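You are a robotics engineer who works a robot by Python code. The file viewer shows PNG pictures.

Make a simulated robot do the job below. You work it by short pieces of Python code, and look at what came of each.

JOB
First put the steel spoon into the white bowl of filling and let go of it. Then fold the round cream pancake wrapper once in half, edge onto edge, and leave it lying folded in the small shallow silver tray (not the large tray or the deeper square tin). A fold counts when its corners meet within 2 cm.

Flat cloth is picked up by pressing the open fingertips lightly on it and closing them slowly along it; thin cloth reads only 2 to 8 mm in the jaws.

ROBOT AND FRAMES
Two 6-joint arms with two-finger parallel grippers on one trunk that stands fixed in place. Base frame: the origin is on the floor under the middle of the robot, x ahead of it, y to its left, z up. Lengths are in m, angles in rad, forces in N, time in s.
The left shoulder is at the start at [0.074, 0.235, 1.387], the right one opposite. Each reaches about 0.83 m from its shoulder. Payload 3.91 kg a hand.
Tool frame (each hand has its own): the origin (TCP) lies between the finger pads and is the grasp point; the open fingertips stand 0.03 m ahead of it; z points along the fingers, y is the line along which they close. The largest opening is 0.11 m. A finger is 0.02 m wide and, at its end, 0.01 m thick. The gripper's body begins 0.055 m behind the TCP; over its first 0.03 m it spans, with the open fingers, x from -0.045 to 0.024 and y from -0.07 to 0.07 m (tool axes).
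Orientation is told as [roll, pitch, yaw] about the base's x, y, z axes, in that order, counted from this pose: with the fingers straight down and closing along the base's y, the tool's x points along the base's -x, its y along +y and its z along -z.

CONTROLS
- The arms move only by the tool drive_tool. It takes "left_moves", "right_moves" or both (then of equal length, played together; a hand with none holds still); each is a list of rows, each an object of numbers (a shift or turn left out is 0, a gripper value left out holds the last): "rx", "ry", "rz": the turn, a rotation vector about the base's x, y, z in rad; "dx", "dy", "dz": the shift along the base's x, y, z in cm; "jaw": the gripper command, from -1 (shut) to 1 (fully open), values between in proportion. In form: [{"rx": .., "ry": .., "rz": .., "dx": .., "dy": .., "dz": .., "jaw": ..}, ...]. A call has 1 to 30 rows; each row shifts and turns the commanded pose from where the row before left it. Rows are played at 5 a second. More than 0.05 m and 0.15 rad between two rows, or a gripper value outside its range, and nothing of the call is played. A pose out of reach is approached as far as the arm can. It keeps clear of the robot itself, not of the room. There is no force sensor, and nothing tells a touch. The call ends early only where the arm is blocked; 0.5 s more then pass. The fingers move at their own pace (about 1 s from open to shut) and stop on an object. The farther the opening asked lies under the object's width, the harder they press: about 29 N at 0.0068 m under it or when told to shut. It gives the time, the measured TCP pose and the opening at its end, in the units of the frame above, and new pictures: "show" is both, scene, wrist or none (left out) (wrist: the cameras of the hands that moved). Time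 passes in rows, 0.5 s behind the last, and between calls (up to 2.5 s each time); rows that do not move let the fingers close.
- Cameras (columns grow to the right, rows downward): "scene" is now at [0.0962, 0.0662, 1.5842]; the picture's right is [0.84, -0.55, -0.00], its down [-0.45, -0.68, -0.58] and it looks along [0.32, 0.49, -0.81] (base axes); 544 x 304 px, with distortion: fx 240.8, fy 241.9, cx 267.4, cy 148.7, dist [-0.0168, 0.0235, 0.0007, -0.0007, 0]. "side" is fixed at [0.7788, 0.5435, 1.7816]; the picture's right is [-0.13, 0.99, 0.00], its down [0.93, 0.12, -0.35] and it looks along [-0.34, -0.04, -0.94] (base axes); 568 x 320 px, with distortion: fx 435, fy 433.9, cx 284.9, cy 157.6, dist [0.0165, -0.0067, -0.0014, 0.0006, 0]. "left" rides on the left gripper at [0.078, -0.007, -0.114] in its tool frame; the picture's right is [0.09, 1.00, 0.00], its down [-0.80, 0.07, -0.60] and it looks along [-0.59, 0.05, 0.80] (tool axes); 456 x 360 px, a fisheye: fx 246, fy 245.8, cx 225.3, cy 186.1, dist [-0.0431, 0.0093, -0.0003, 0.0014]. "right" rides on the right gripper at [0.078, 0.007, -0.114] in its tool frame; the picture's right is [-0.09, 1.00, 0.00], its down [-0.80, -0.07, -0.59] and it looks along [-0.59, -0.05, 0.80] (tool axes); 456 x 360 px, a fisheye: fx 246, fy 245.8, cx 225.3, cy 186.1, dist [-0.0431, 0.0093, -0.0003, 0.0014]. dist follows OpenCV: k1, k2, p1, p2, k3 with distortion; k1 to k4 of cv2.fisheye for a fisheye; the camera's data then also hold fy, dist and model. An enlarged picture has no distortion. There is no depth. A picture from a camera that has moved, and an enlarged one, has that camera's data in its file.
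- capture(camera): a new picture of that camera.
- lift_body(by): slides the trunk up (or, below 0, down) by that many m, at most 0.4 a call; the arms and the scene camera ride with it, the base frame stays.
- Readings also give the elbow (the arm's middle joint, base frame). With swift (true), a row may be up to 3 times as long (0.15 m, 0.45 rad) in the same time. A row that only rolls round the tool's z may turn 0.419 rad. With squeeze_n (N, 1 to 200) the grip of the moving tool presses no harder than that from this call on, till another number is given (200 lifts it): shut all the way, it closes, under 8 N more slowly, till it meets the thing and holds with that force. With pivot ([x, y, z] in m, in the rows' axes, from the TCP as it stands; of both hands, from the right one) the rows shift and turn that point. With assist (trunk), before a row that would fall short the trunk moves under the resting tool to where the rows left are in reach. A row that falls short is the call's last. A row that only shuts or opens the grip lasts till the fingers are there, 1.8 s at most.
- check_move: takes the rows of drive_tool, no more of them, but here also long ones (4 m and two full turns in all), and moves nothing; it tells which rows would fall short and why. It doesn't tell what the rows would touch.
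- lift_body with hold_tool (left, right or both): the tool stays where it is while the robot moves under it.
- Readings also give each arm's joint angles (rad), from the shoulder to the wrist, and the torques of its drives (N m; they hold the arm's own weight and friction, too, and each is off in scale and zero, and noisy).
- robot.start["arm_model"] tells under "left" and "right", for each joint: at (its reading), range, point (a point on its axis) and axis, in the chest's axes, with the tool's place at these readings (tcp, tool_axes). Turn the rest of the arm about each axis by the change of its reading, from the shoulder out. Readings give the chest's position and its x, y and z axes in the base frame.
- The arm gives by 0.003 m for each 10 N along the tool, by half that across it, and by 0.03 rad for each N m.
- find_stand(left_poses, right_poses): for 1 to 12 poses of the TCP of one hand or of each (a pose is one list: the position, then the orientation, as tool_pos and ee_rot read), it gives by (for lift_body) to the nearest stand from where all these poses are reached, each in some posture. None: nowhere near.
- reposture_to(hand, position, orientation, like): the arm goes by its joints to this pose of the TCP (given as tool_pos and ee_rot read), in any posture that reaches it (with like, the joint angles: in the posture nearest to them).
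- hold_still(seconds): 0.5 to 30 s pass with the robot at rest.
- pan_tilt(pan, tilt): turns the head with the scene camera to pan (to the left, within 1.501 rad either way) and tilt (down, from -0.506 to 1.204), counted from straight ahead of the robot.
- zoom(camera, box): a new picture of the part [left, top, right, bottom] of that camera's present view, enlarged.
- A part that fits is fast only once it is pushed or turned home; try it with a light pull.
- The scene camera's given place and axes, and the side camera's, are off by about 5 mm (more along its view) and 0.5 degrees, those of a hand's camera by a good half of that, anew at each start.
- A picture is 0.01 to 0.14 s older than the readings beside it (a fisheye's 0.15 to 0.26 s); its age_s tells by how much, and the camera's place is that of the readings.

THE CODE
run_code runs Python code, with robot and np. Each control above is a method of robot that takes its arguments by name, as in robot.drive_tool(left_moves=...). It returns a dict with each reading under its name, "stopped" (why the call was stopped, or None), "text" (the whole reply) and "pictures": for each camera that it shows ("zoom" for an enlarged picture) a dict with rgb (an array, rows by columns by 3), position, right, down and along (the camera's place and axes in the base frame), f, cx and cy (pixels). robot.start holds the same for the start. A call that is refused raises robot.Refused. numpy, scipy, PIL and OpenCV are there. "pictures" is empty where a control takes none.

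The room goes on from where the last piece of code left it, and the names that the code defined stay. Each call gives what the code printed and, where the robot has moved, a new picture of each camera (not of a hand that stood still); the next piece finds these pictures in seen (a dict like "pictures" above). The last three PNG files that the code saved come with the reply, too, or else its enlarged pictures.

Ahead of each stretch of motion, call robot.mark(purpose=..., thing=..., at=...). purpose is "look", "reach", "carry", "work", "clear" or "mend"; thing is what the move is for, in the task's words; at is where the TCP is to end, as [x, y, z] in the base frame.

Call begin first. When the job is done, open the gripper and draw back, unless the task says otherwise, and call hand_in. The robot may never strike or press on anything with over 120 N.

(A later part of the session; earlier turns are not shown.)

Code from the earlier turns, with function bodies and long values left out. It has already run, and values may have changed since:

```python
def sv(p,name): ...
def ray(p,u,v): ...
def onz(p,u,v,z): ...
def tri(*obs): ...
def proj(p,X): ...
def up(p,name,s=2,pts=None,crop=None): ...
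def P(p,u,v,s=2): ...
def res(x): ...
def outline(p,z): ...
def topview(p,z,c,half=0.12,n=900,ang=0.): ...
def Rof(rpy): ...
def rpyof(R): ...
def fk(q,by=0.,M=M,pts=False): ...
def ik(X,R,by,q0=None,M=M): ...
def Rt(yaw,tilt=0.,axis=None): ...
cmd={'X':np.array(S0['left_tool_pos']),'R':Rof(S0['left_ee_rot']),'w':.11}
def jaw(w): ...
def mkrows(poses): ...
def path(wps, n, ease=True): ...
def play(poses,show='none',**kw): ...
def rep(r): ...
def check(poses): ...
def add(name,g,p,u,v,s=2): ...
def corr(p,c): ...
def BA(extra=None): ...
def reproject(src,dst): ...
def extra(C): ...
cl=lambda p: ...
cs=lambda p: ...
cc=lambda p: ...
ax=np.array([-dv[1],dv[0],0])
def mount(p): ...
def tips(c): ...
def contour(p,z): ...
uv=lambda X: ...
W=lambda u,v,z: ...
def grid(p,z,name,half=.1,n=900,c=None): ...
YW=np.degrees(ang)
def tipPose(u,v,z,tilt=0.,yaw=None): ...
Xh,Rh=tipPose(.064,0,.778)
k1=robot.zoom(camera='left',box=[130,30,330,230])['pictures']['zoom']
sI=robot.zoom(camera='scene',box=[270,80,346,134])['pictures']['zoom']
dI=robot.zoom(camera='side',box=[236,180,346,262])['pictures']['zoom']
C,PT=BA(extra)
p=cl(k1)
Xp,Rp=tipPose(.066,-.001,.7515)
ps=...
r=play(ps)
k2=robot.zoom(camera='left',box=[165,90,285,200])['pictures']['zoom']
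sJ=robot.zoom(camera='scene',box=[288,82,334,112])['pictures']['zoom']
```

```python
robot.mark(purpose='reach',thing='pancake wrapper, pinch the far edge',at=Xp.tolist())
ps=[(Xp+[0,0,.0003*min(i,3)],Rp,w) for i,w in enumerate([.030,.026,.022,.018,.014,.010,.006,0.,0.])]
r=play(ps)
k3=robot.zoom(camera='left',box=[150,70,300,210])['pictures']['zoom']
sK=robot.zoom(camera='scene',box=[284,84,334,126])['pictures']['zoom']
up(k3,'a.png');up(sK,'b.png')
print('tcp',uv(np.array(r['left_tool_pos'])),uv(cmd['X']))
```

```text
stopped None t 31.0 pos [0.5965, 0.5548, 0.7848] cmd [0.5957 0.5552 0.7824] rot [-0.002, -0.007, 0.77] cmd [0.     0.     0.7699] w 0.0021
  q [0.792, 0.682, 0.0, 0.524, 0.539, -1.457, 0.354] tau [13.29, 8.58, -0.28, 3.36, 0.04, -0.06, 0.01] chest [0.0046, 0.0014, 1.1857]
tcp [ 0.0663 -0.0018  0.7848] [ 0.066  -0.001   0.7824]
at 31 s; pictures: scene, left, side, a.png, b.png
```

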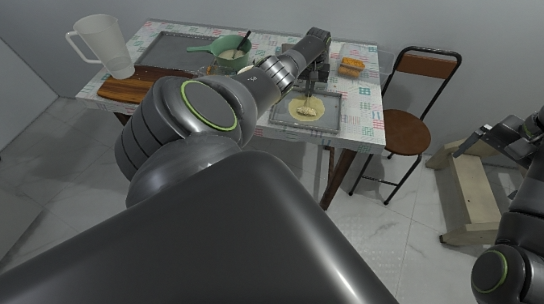

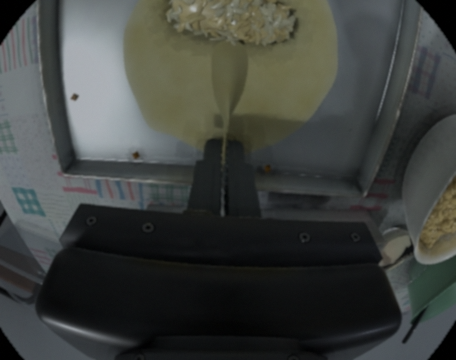

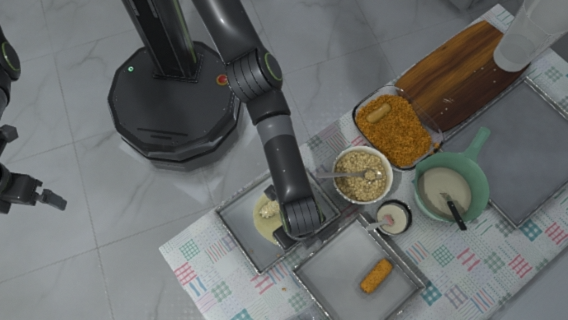

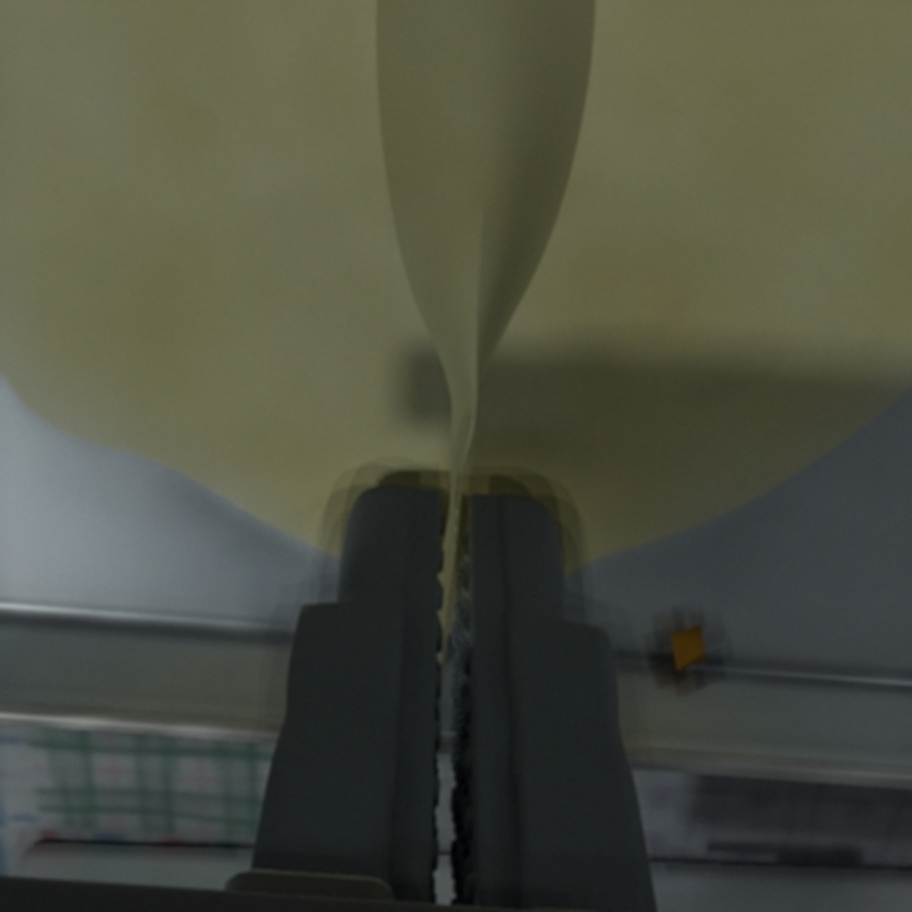

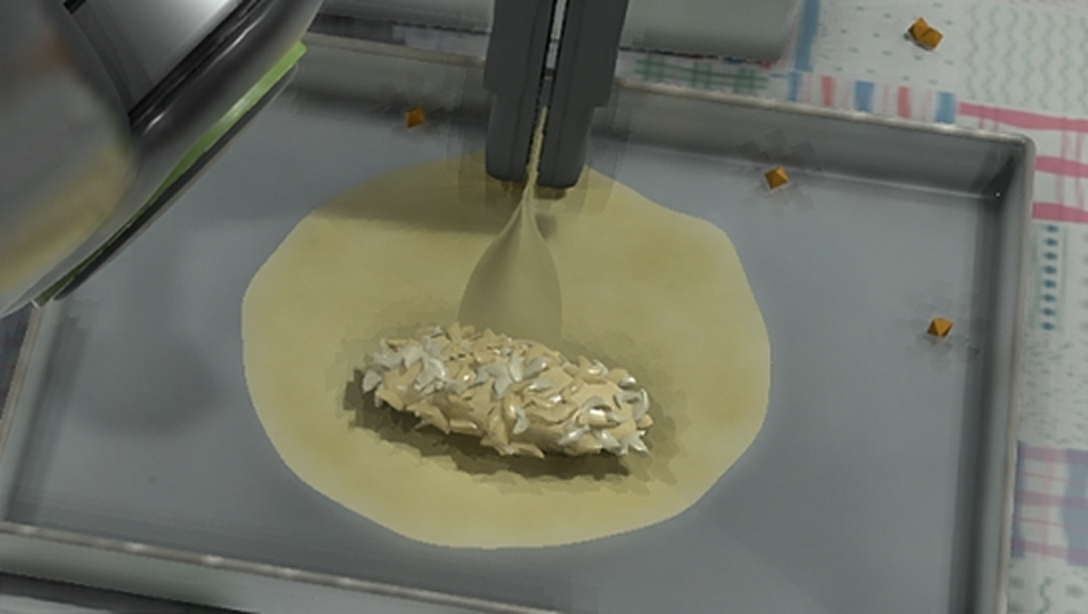

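```python
grid(cc(sK),.7535,'c.png')
def arc(th,rad,tilt,v=-.001,uc=-.006,zc=.755):
    t=np.radians(th);X,R=tipPose(uc+rad*np.cos(t),v,zc+rad*np.sin(t),tilt);return (X,R,None)
ps=[arc(4,.072,1),arc(10,.0715,5),arc(17,.071,11),arc(25,.0705,18),arc(33,.070,25),arc(41,.0695,32),arc(49,.069,38),arc(57,.0685,43),arc(64,.068,47),arc(70,.068,50)]
check(ps)
robot.mark(purpose='work',thing='fold the pancake wrapper',at=ps[-1][0].tolist())
r=play(ps)
k4=robot.zoom(camera='left',box=[100,0,350,220])['pictures']['zoom']
sL=robot.zoom(camera='scene',box=[274,78,344,130])['pictures']['zoom']
dL=robot.zoom(camera='side',box=[226,170,336,256])['pictures']['zoom']
up(k4,'a.png');up(sL,'b.png');up(dL,'d.png')
```

```text
every row is in reach
stopped None t 33.7 pos [0.542, 0.5052, 0.8385] cmd [0.5442 0.5052 0.8382] rot [0.006, -0.869, 0.766] cmd [-0.     -0.8727  0.7699] w 0.0021
  q [0.147, 0.585, 0.0, 1.728, -0.072, -1.278, 0.902] tau [10.32, 9.79, -0.26, 5.44, -0.49, 0.42, -0.04] chest [0.0043, 0.0017, 1.1857]
at 34 s; pictures: scene, left, side, a.png, b.png, d.png
```

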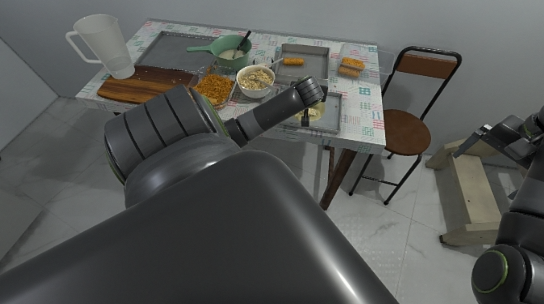

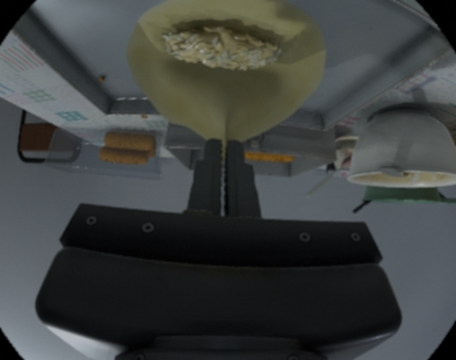

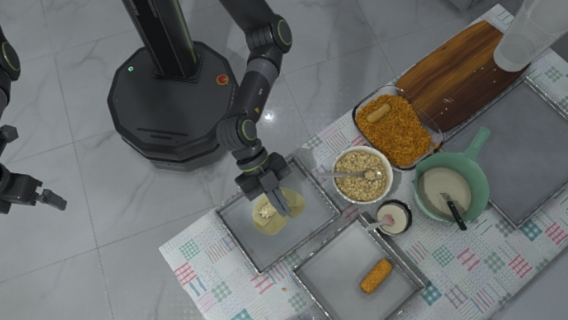

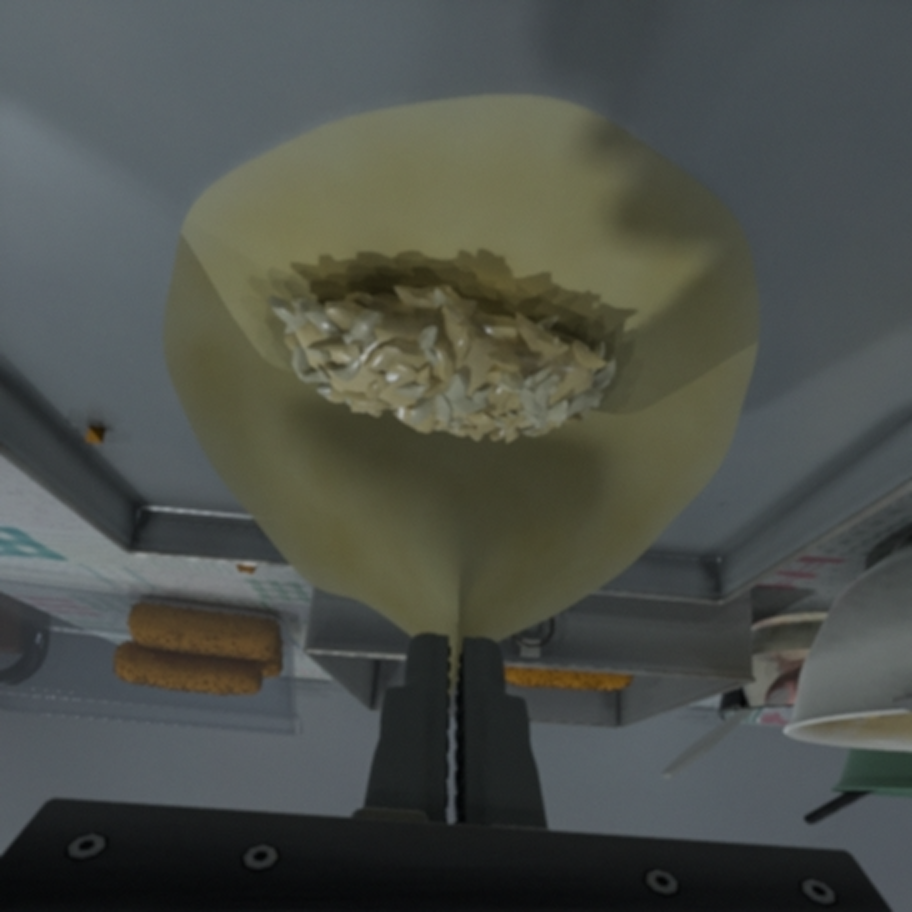

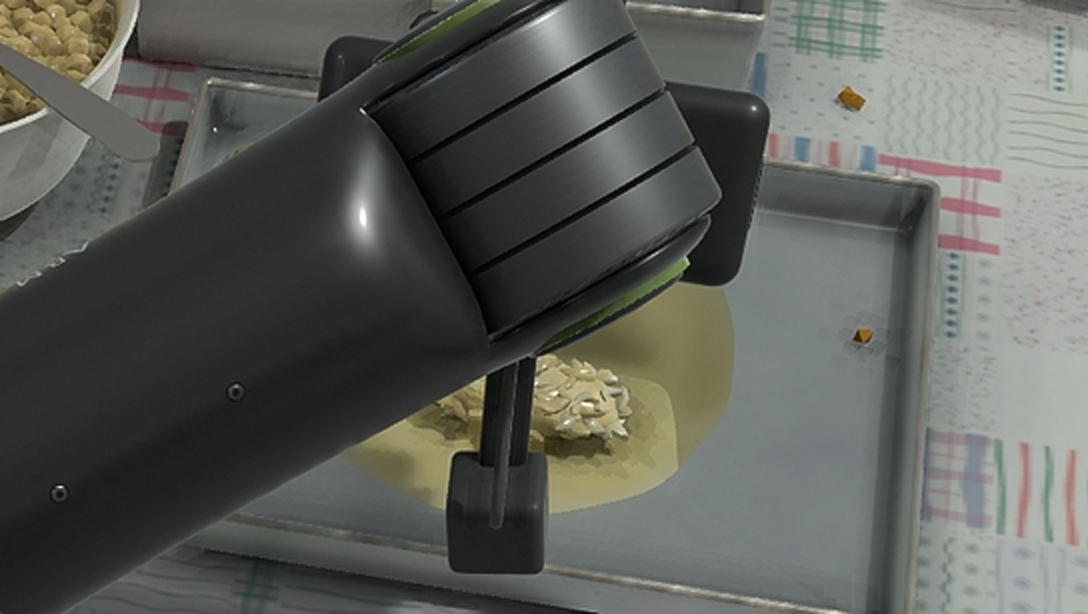

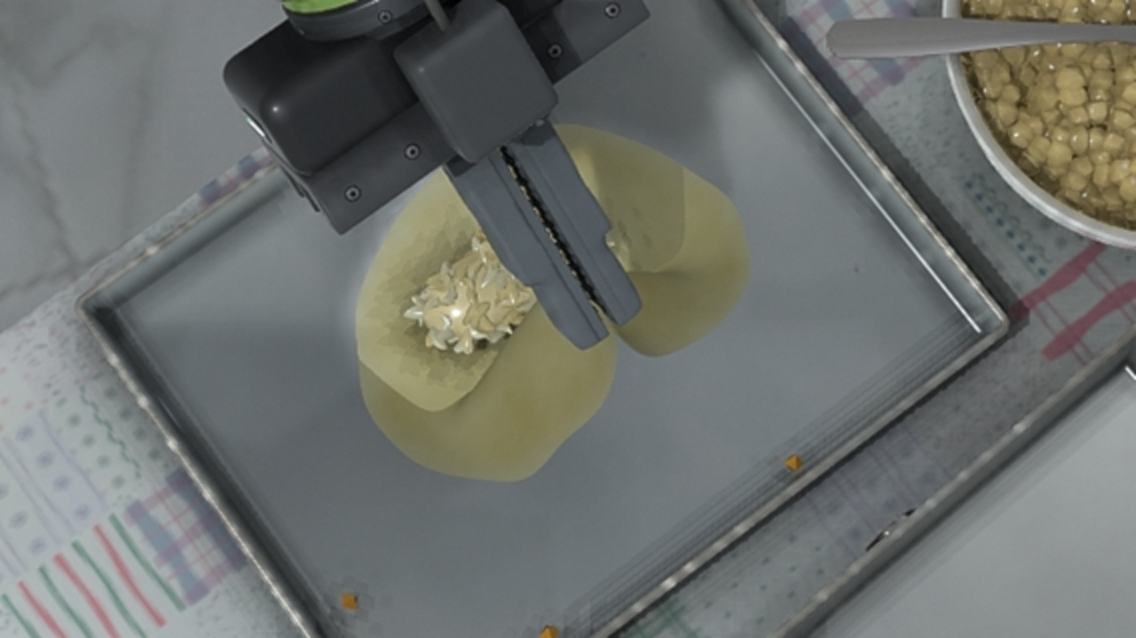

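```python
grid(cs(dL),.7535,'a.png');grid(cl(k4),.7535,'b.png')
print('tip',uv(np.array(r['left_tool_pos'])+Rof(r['left_ee_rot'])@[0,0,.03]))
for nm,a,b in [('fillR',(405,314),(272,300)),('shadow edge R',(360,362),(181,235)),('shadow edge L',(686,168),(756,343)),('bump',(525,478),(320,590))]:
    X,e=tri(P(cs(dL),*a),P(cl(k4),*b));print(nm,uv(X),e)
```

```text
tip [0.0155 0.0006 0.8191]
fillR [-0.036  -0.0385  0.7616] [0.0007, 0.0007]
shadow edge R [-0.0343 -0.0578  0.749 ] [0.0013, 0.0013]
shadow edge L [-0.0231  0.0643  0.7489] [0.001, 0.001]
bump [ 0.0349 -0.0404  0.7937] [0.0022, 0.0022]
at 34 s; pictures: a.png, b.png
```

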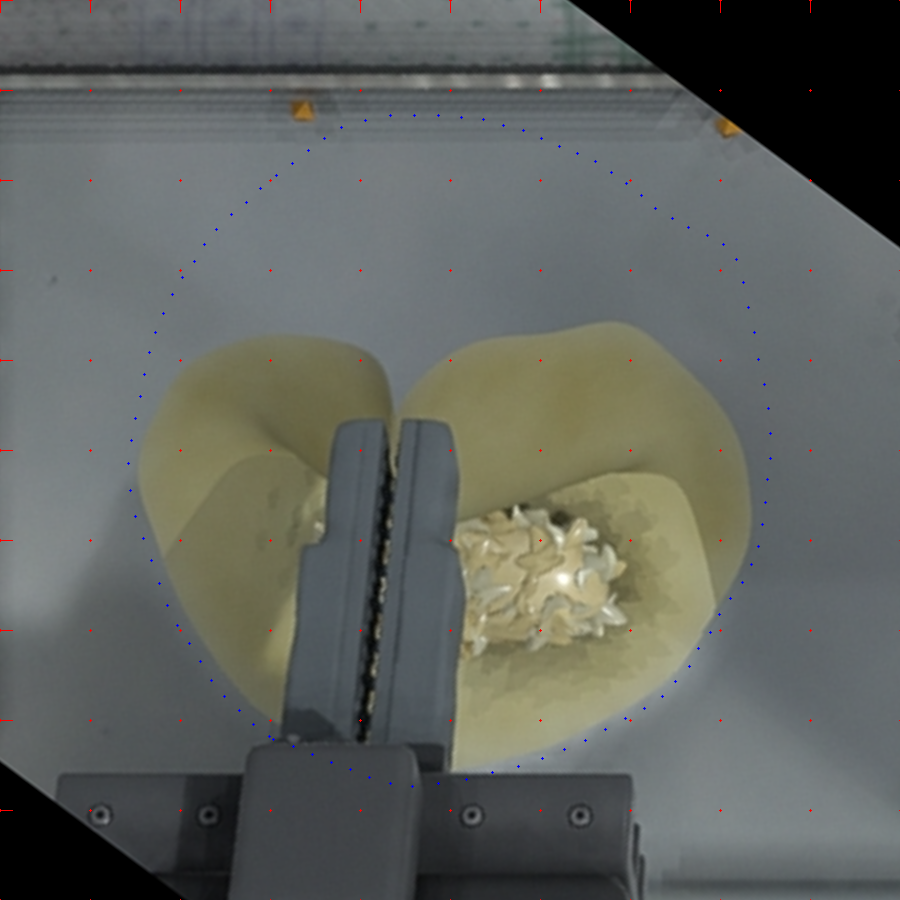

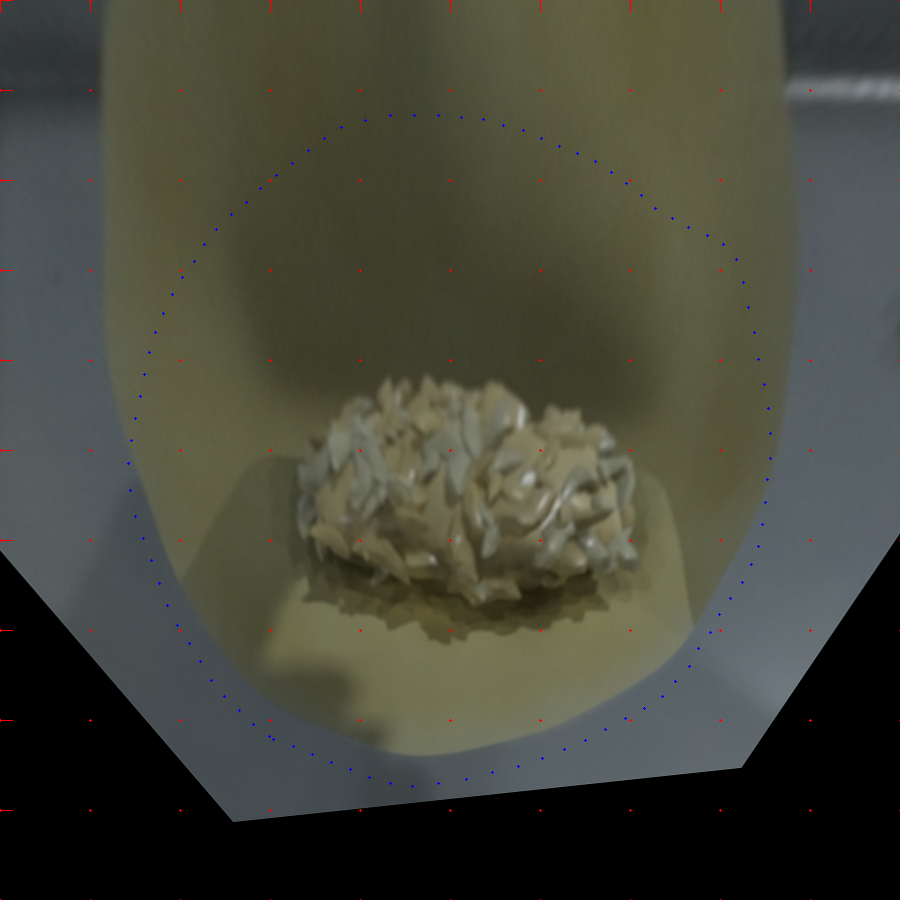

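```python
ps=[arc(77,.068,52),arc(85,.068,54),arc(94,.068,56),arc(103,.068,58),arc(112,.068,60),arc(120,.0675,61),arc(127,.067,62),arc(132,.0665,63)]
check(ps)
robot.mark(purpose='work',thing='fold the pancake wrapper',at=ps[-1][0].tolist())
r=play(ps)
def look(tag=''):
    global kk,ss,dd
    kk=robot.zoom(camera='left',box=[90,10,360,230])['pictures']['zoom']
    ss=robot.zoom(camera='scene',box=[274,84,344,134])['pictures']['zoom']
    dd=robot.zoom(camera='side',box=[226,170,336,256])['pictures']['zoom']
    up(kk,'a.png');up(ss,'b.png');grid(cs(dd),.7535,'c.png')
    print('tip',uv(np.array(r['left_tool_pos'])+Rof(r['left_ee_rot'])@[0,0,.03]))
look()
```

```text
every row is in reach
stopped None t 36.3 pos [0.4909, 0.4554, 0.8169] cmd [0.4929 0.4555 0.818 ] rot [-0.006, -1.099, 0.773] cmd [-0.     -1.0996  0.7699] w 0.0019
  q [-0.054, 0.353, 0.0, 1.873, -0.506, -1.087, 0.986] tau [6.99, 6.15, -0.31, 5.66, -0.59, 0.49, 0.01] chest [0.0046, 0.001, 1.1863]
tip [-0.052   0.0002  0.8033]
at 36 s; pictures: scene, left, side, a.png, b.png, c.png
```

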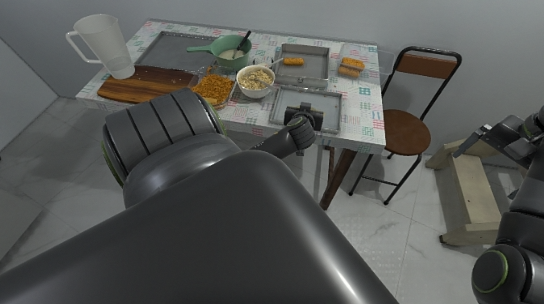

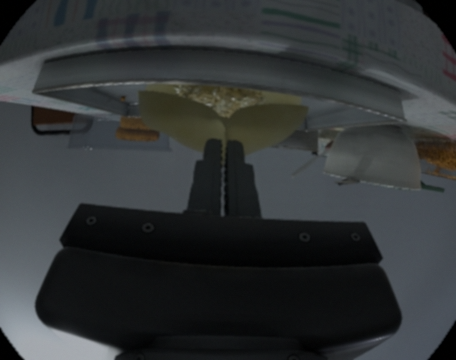

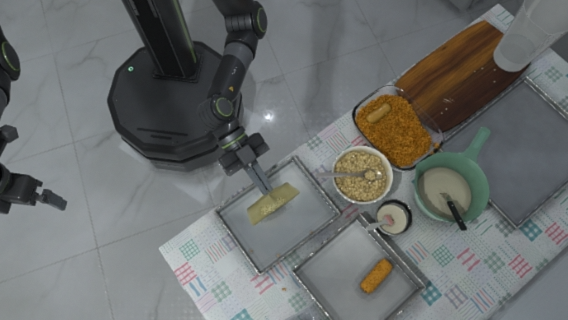

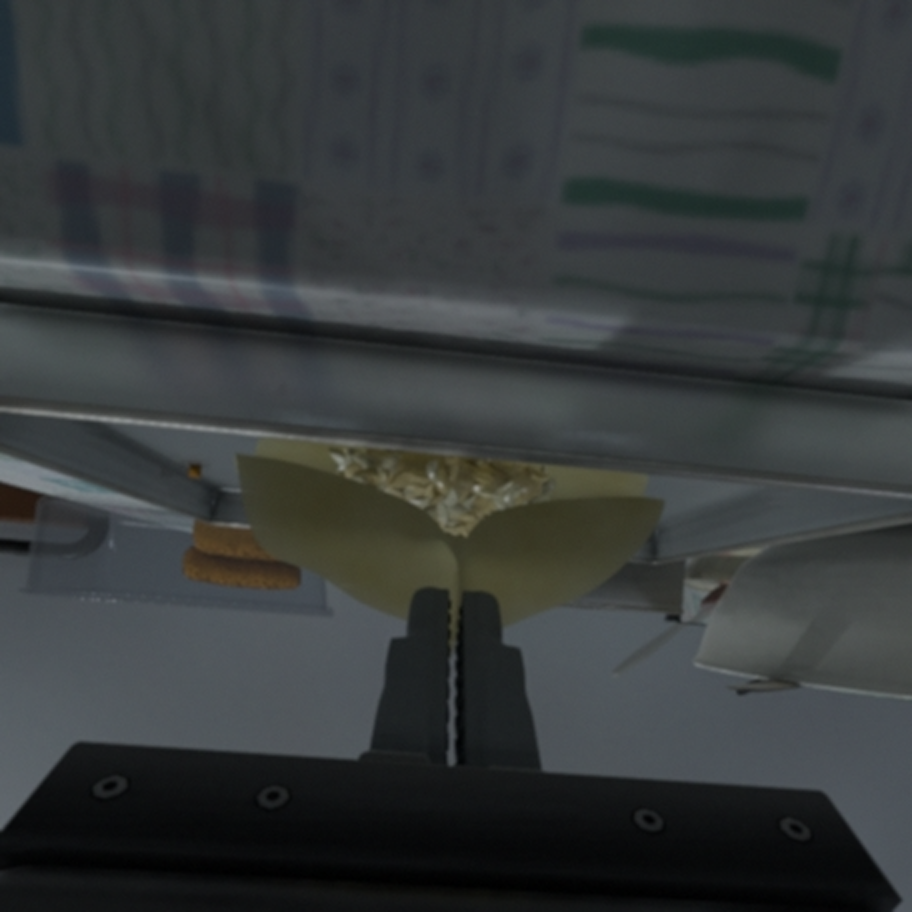

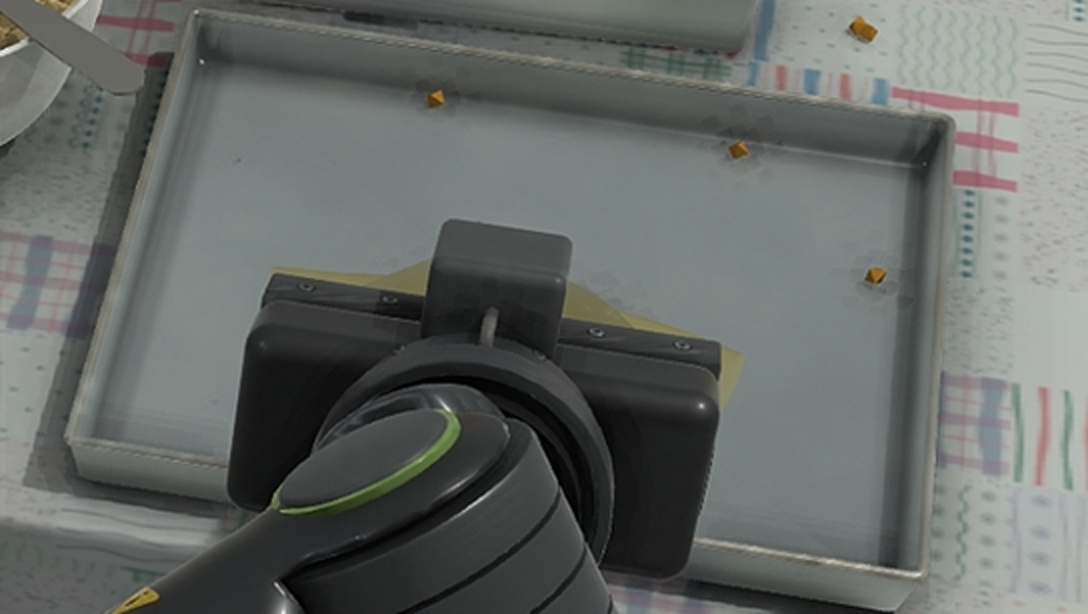

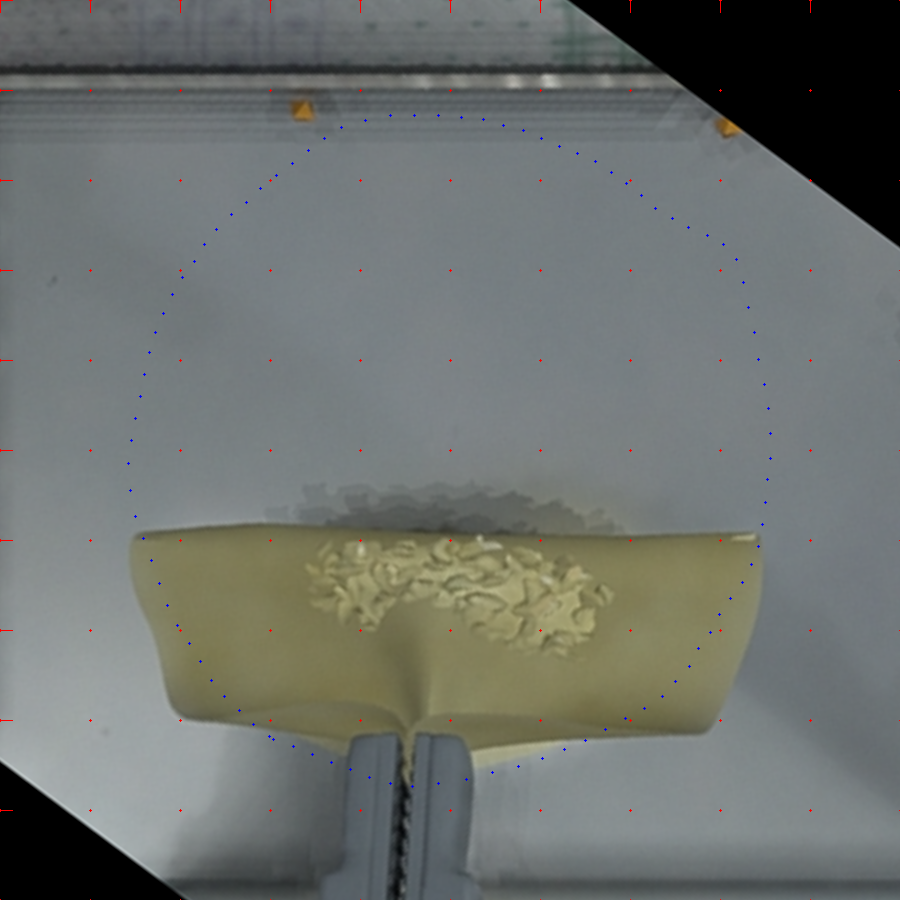

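```python
d5=robot.zoom(camera='side',box=[240,176,310,230])['pictures']['zoom']
k5=robot.zoom(camera='left',box=[130,70,320,170])['pictures']['zoom']
r5=robot.zoom(camera='right',box=[400,10,456,110])['pictures']['zoom']
up(d5,'a.png');up(k5,'b.png',s=3,crop=(0,100,456,360));up(r5,'c.png')
print(k5['position'],uv(k5['position']))
```

```text
[0.3962 0.3565 0.8006] [-0.2155 -0.0047  0.8006]
at 36 s; pictures: a.png, b.png, c.png
```

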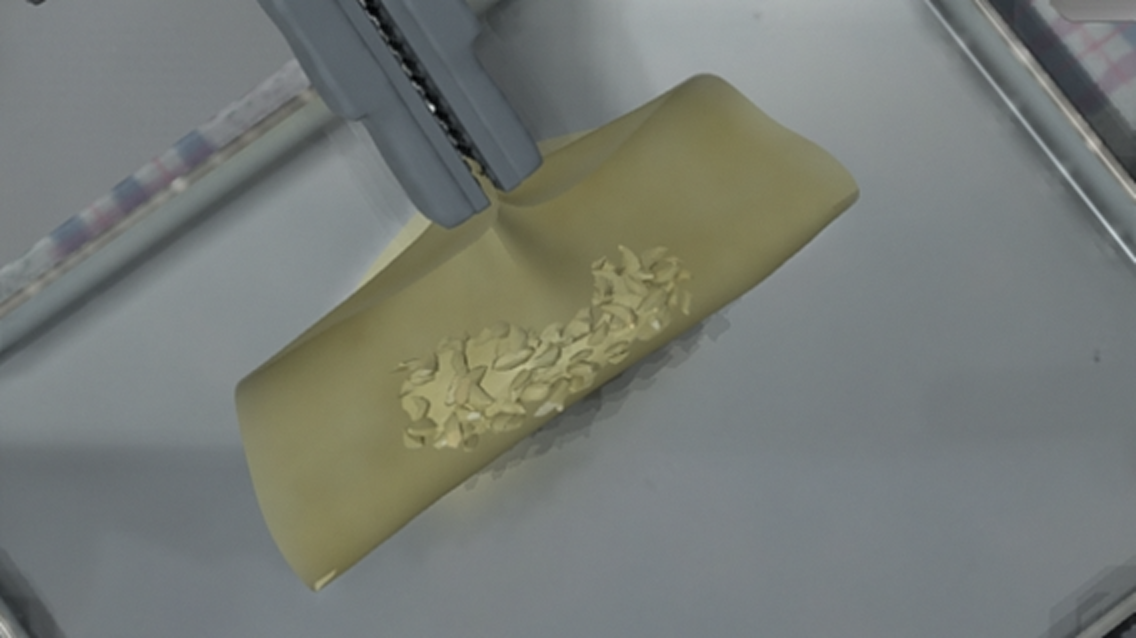

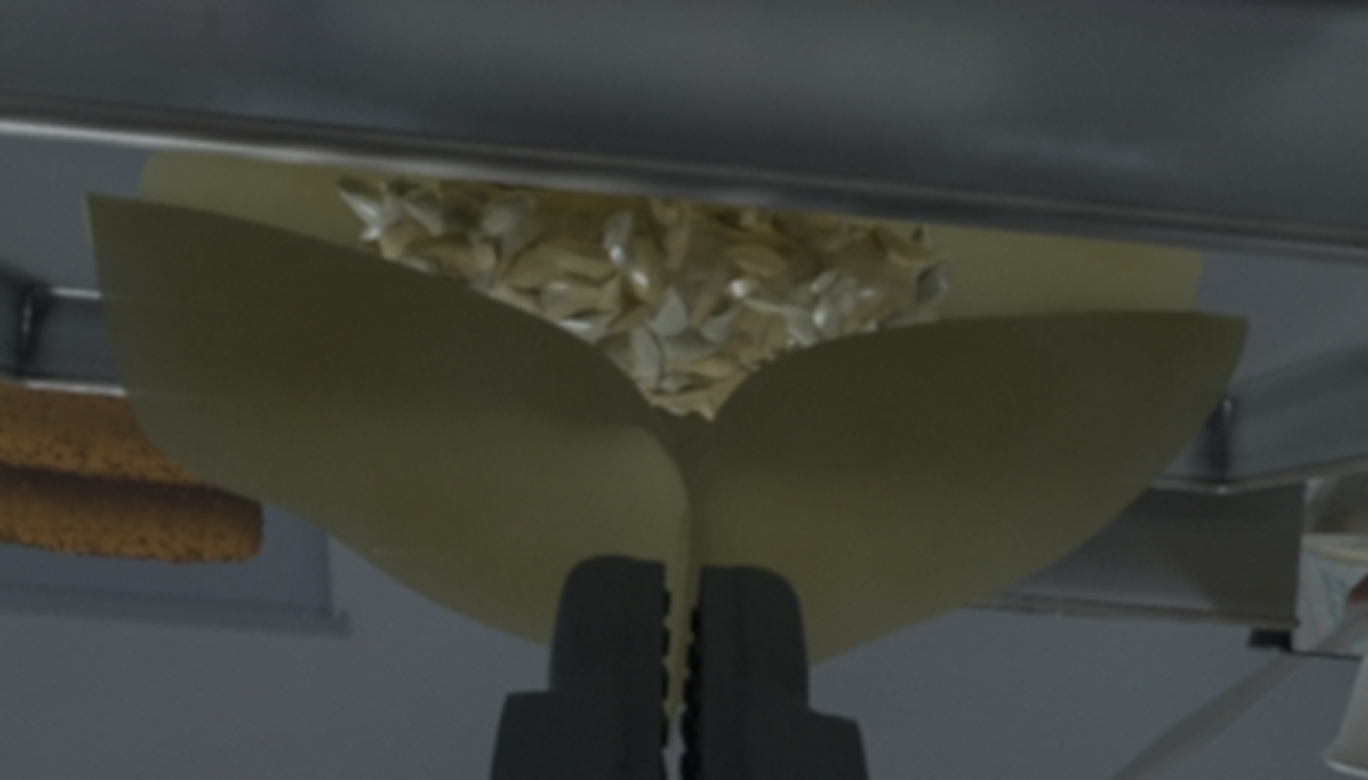

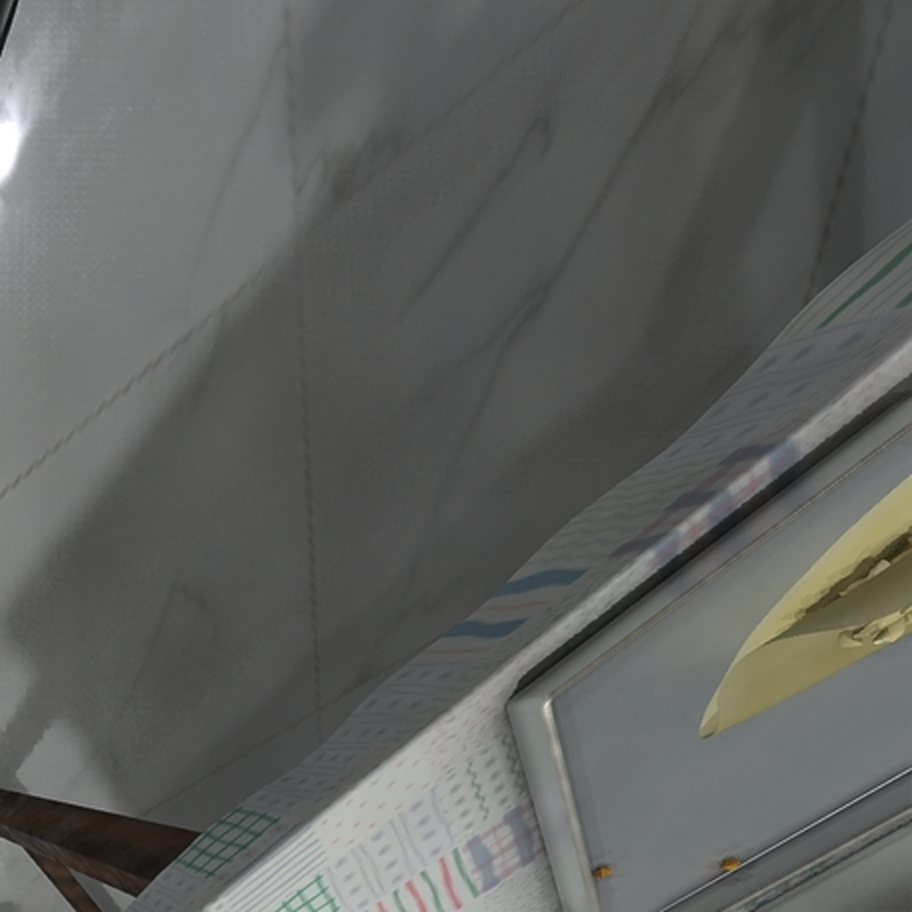

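```python
cr=lambda p:corr(p,C['right'])
K=lambda u,v:(cl(k5),(u+.5)/3-.5,(v+.5)/3-.5+100)
for nm,obs in [('wingR',(P(cs(d5),236,390),K(88,196))),('wingL',(P(cs(d5),708,74),K(1247,320))),('creaseR',(P(cs(d5),316,590),P(cr(r5),705,737),P(cc(ss),743,355))),('creaseL',(P(cs(d5),858,194),P(cc(ss),274,268))),('tipRtop',(P(cs(d5),488,208),P(cs(d5),488.1,208)))][:4]:
    X,e=tri(*obs);print(nm,uv(X),e)
print('log flake',uv(onz(*K(340,180),.7616)))
for q in [(365,283),(415,215),(585,132)]: print('bottom edge',uv(onz(*P(cs(d5),*q),.7535)))
for q in [(600,390),(450,490),(760,280)]: print('crease',uv(onz(*P(cs(d5),*q),.760)))
print('rim check',uv(onz(*K(684,168),.768)))
```

```text
wingR [-0.059  -0.0581  0.7657] [0.0, 0.0]
wingL [-0.0553  0.0581  0.7662] [0.0001, 0.0001]
creaseR [-0.0177 -0.069   0.7589] [0.0008, 0.0009, 0.0014]
creaseL [-0.0171  0.0681  0.7628] [0.0, 0.0]
log flake [-0.0573 -0.0345  0.7616]
bottom edge [-0.0646 -0.023   0.7535]
bottom edge [-0.0702 -0.0063  0.7535]
bottom edge [-0.0636  0.0325  0.7535]
crease [-0.0162  0.0016  0.76  ]
crease [-0.0177 -0.0349  0.76  ]
crease [-0.0152  0.0415  0.76  ]
rim check [-0.0976 -0.0018  0.768 ]
at 36 s; pictures: none, as the robot has not moved
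```

```python
def tp(u,z,tilt,v=0.,w=None):
    X,R=tipPose(u,v,z,tilt);return (X,R,w)
ps=path([tp(-.035,.816,61),tp(-.012,.822,59),tp(.008,.817,58),tp(.014,.810,58)],10)
check(ps)
robot.mark(purpose='mend',thing='pancake wrapper, roll the crease back to the middle',at=ps[-1][0].tolist())
r=play(ps);look()
```

```text
every row is in reach
stopped None t 38.7 pos [0.5386, 0.5024, 0.8234] cmd [0.5394 0.502  0.8259] rot [-0.003, -1.019, 0.772] cmd [-0.     -1.0123  0.7699] w 0.0019
  q [0.087, 0.506, 0.0, 1.71, -0.286, -1.117, 0.972] tau [9.35, 7.97, -0.25, 5.54, -0.59, 0.46, -0.01] chest [0.005, 0.0013, 1.1863]
tip [0.0138 0.0009 0.8077]
at 39 s; pictures: scene, left, side, a.png, b.png, c.png
```

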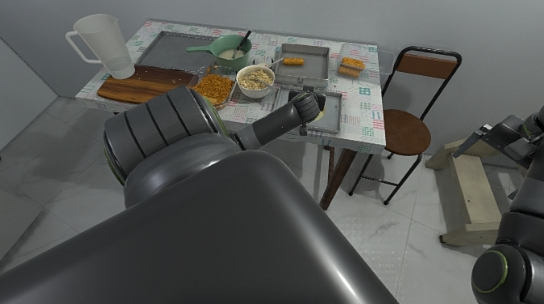

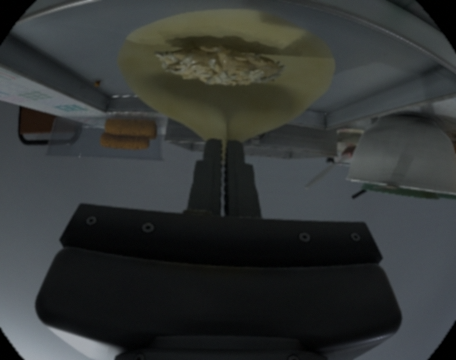

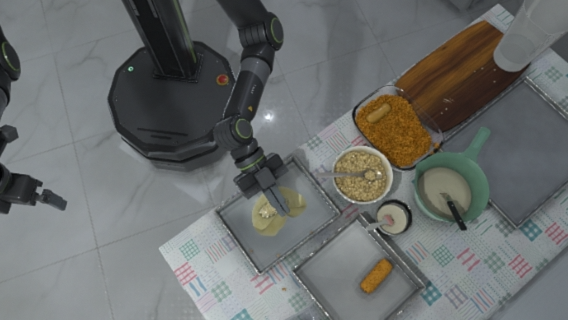

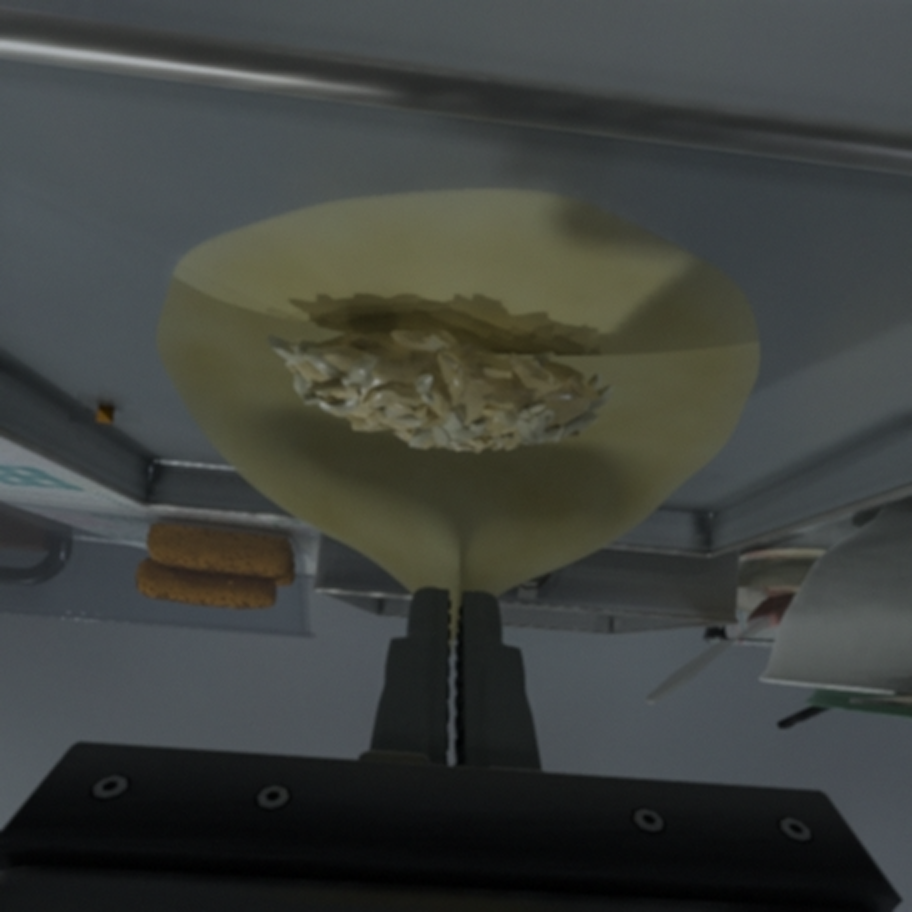

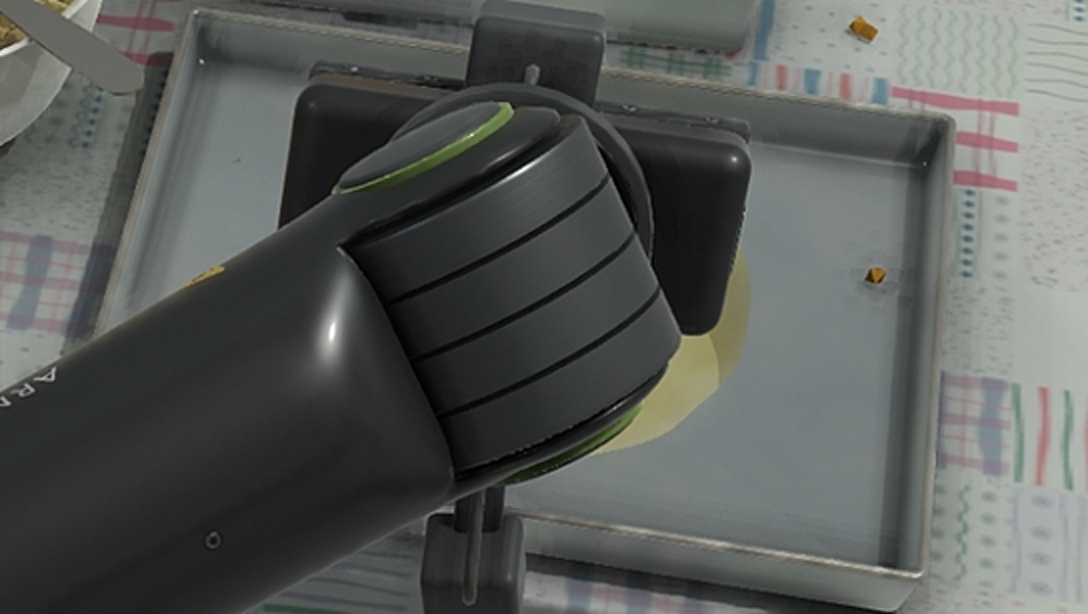

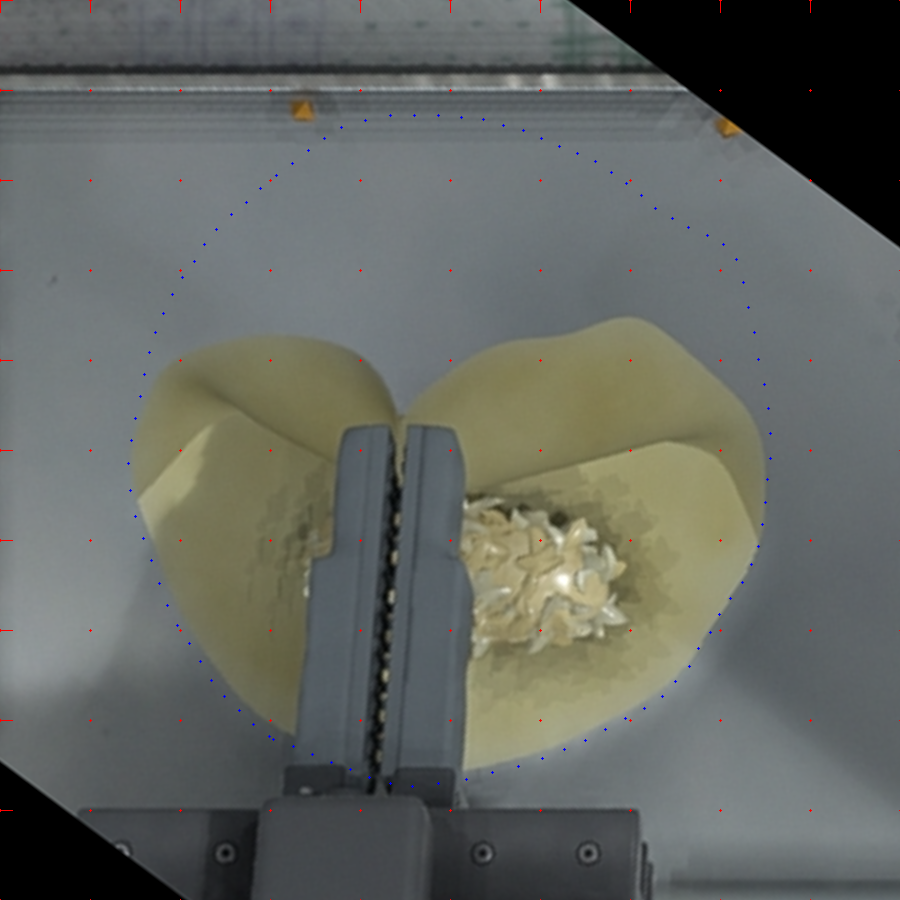

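```python
ps=path([tp(-.002,.807,60),tp(-.02,.799,64),tp(-.037,.787,68)],9)
check(ps)
robot.mark(purpose='work',thing='fold the pancake wrapper',at=ps[-1][0].tolist())
r=play(ps);look()
```

```text
every row is in reach
stopped None t 41.0 pos [0.501, 0.4632, 0.7975] cmd [0.5011 0.4648 0.7982] rot [-0.009, -1.192, 0.778] cmd [-0.     -1.1868  0.7699] w 0.0019
  q [-0.052, 0.321, 0.0, 1.749, -0.672, -0.937, 1.114] tau [6.0, 5.98, -0.29, 6.17, -0.57, 0.42, 0.03] chest [0.0046, 0.0009, 1.1863]
tip [-0.0382 -0.0011  0.7864]
at 41 s; pictures: scene, left, side, a.png, b.png, c.png
```

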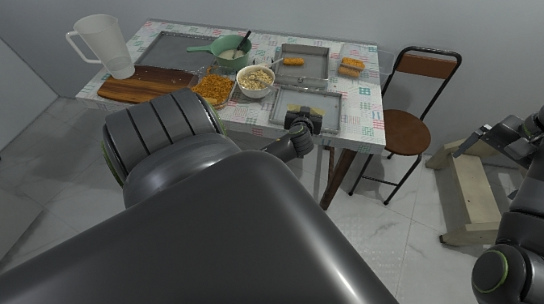

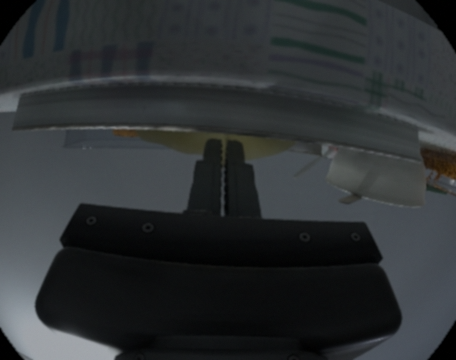

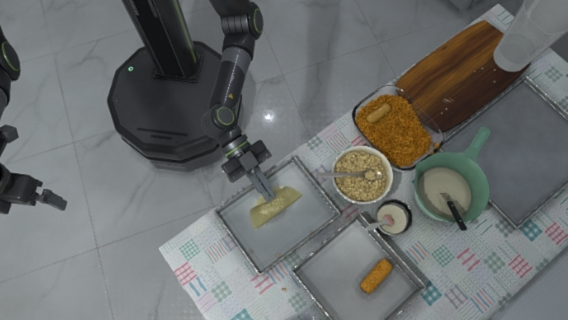

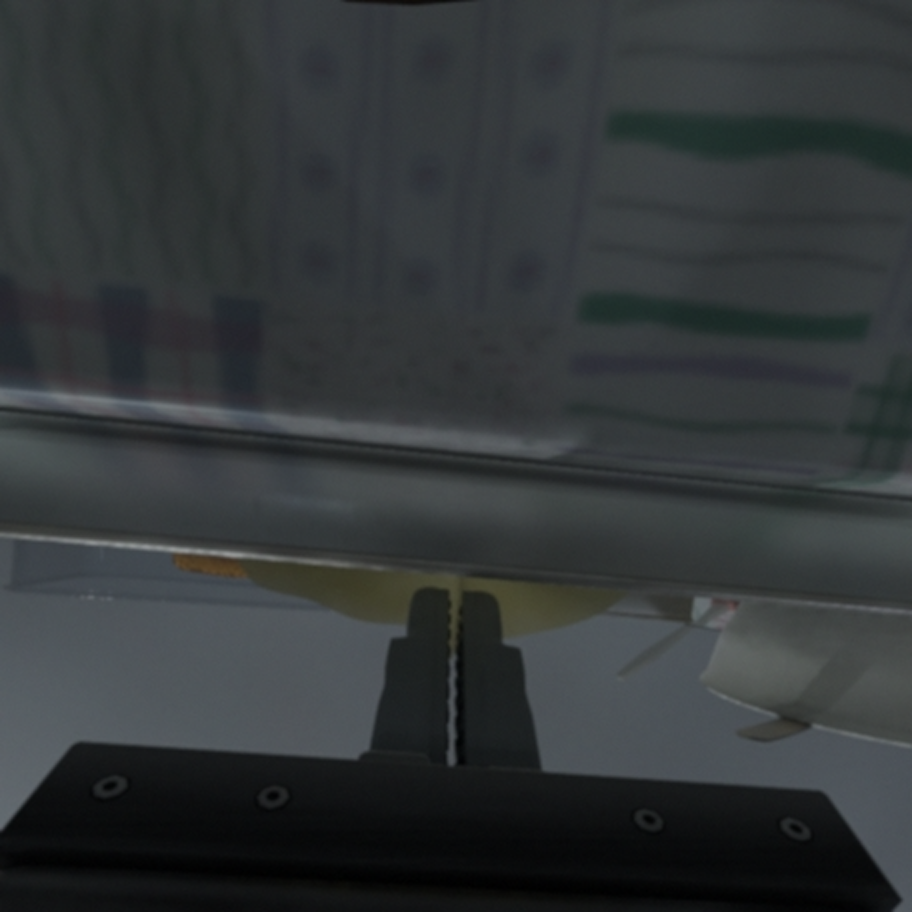

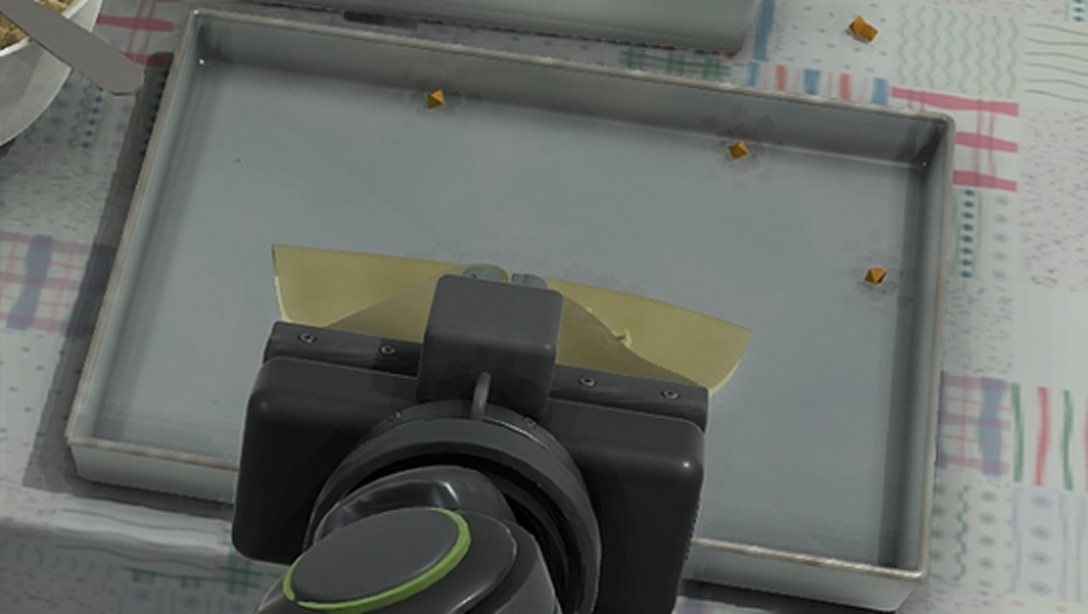

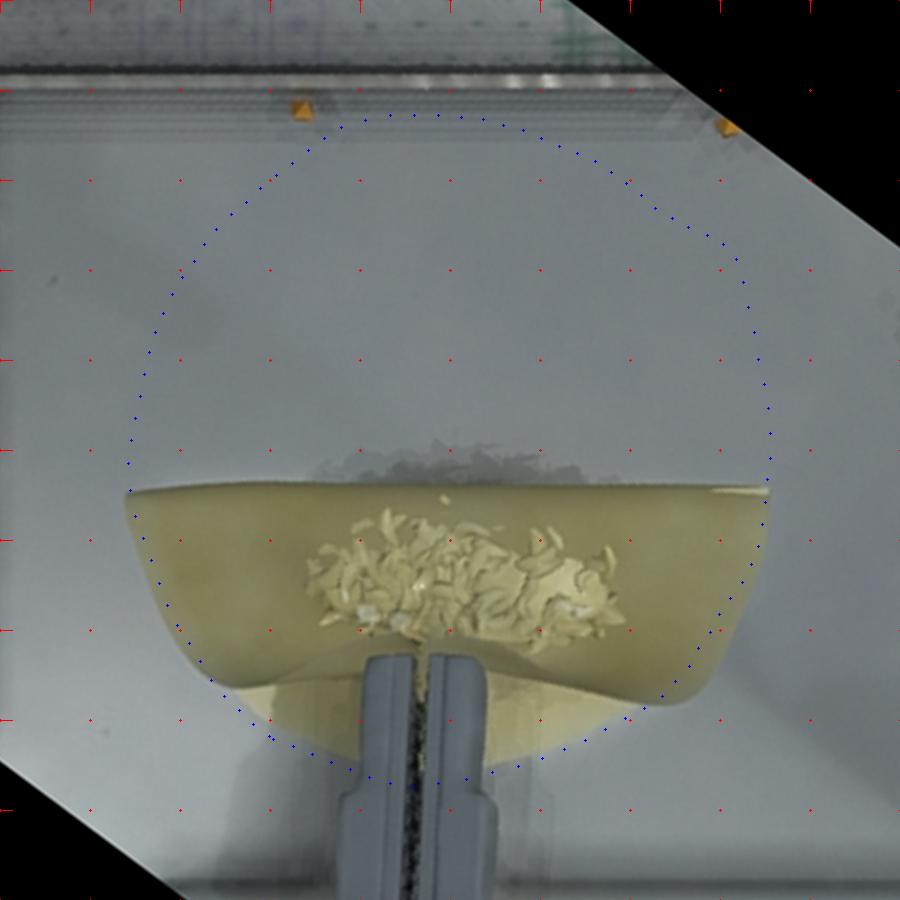

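```python
ps=path([tp(-.042,.7765,71,v=.001)],5)
check(ps)
robot.mark(purpose='work',thing='fold the pancake wrapper',at=ps[-1][0].tolist())
r=play(ps);look()
```

```text
every row is in reach
stopped None t 42.4 pos [0.4965, 0.4611, 0.7844] cmd [0.4964 0.4617 0.7863] rot [0.009, -1.239, 0.764] cmd [-0.     -1.2392  0.7699] w 0.0019
  q [-0.072, 0.29, 0.0, 1.705, -0.791, -0.869, 1.194] tau [6.29, 5.12, -0.26, 5.88, -0.72, 0.42, 0.03] chest [0.0046, 0.0008, 1.1863]
tip [-0.0424  0.0006  0.7746]
at 42 s; pictures: scene, left, side, a.png, b.png, c.png
```

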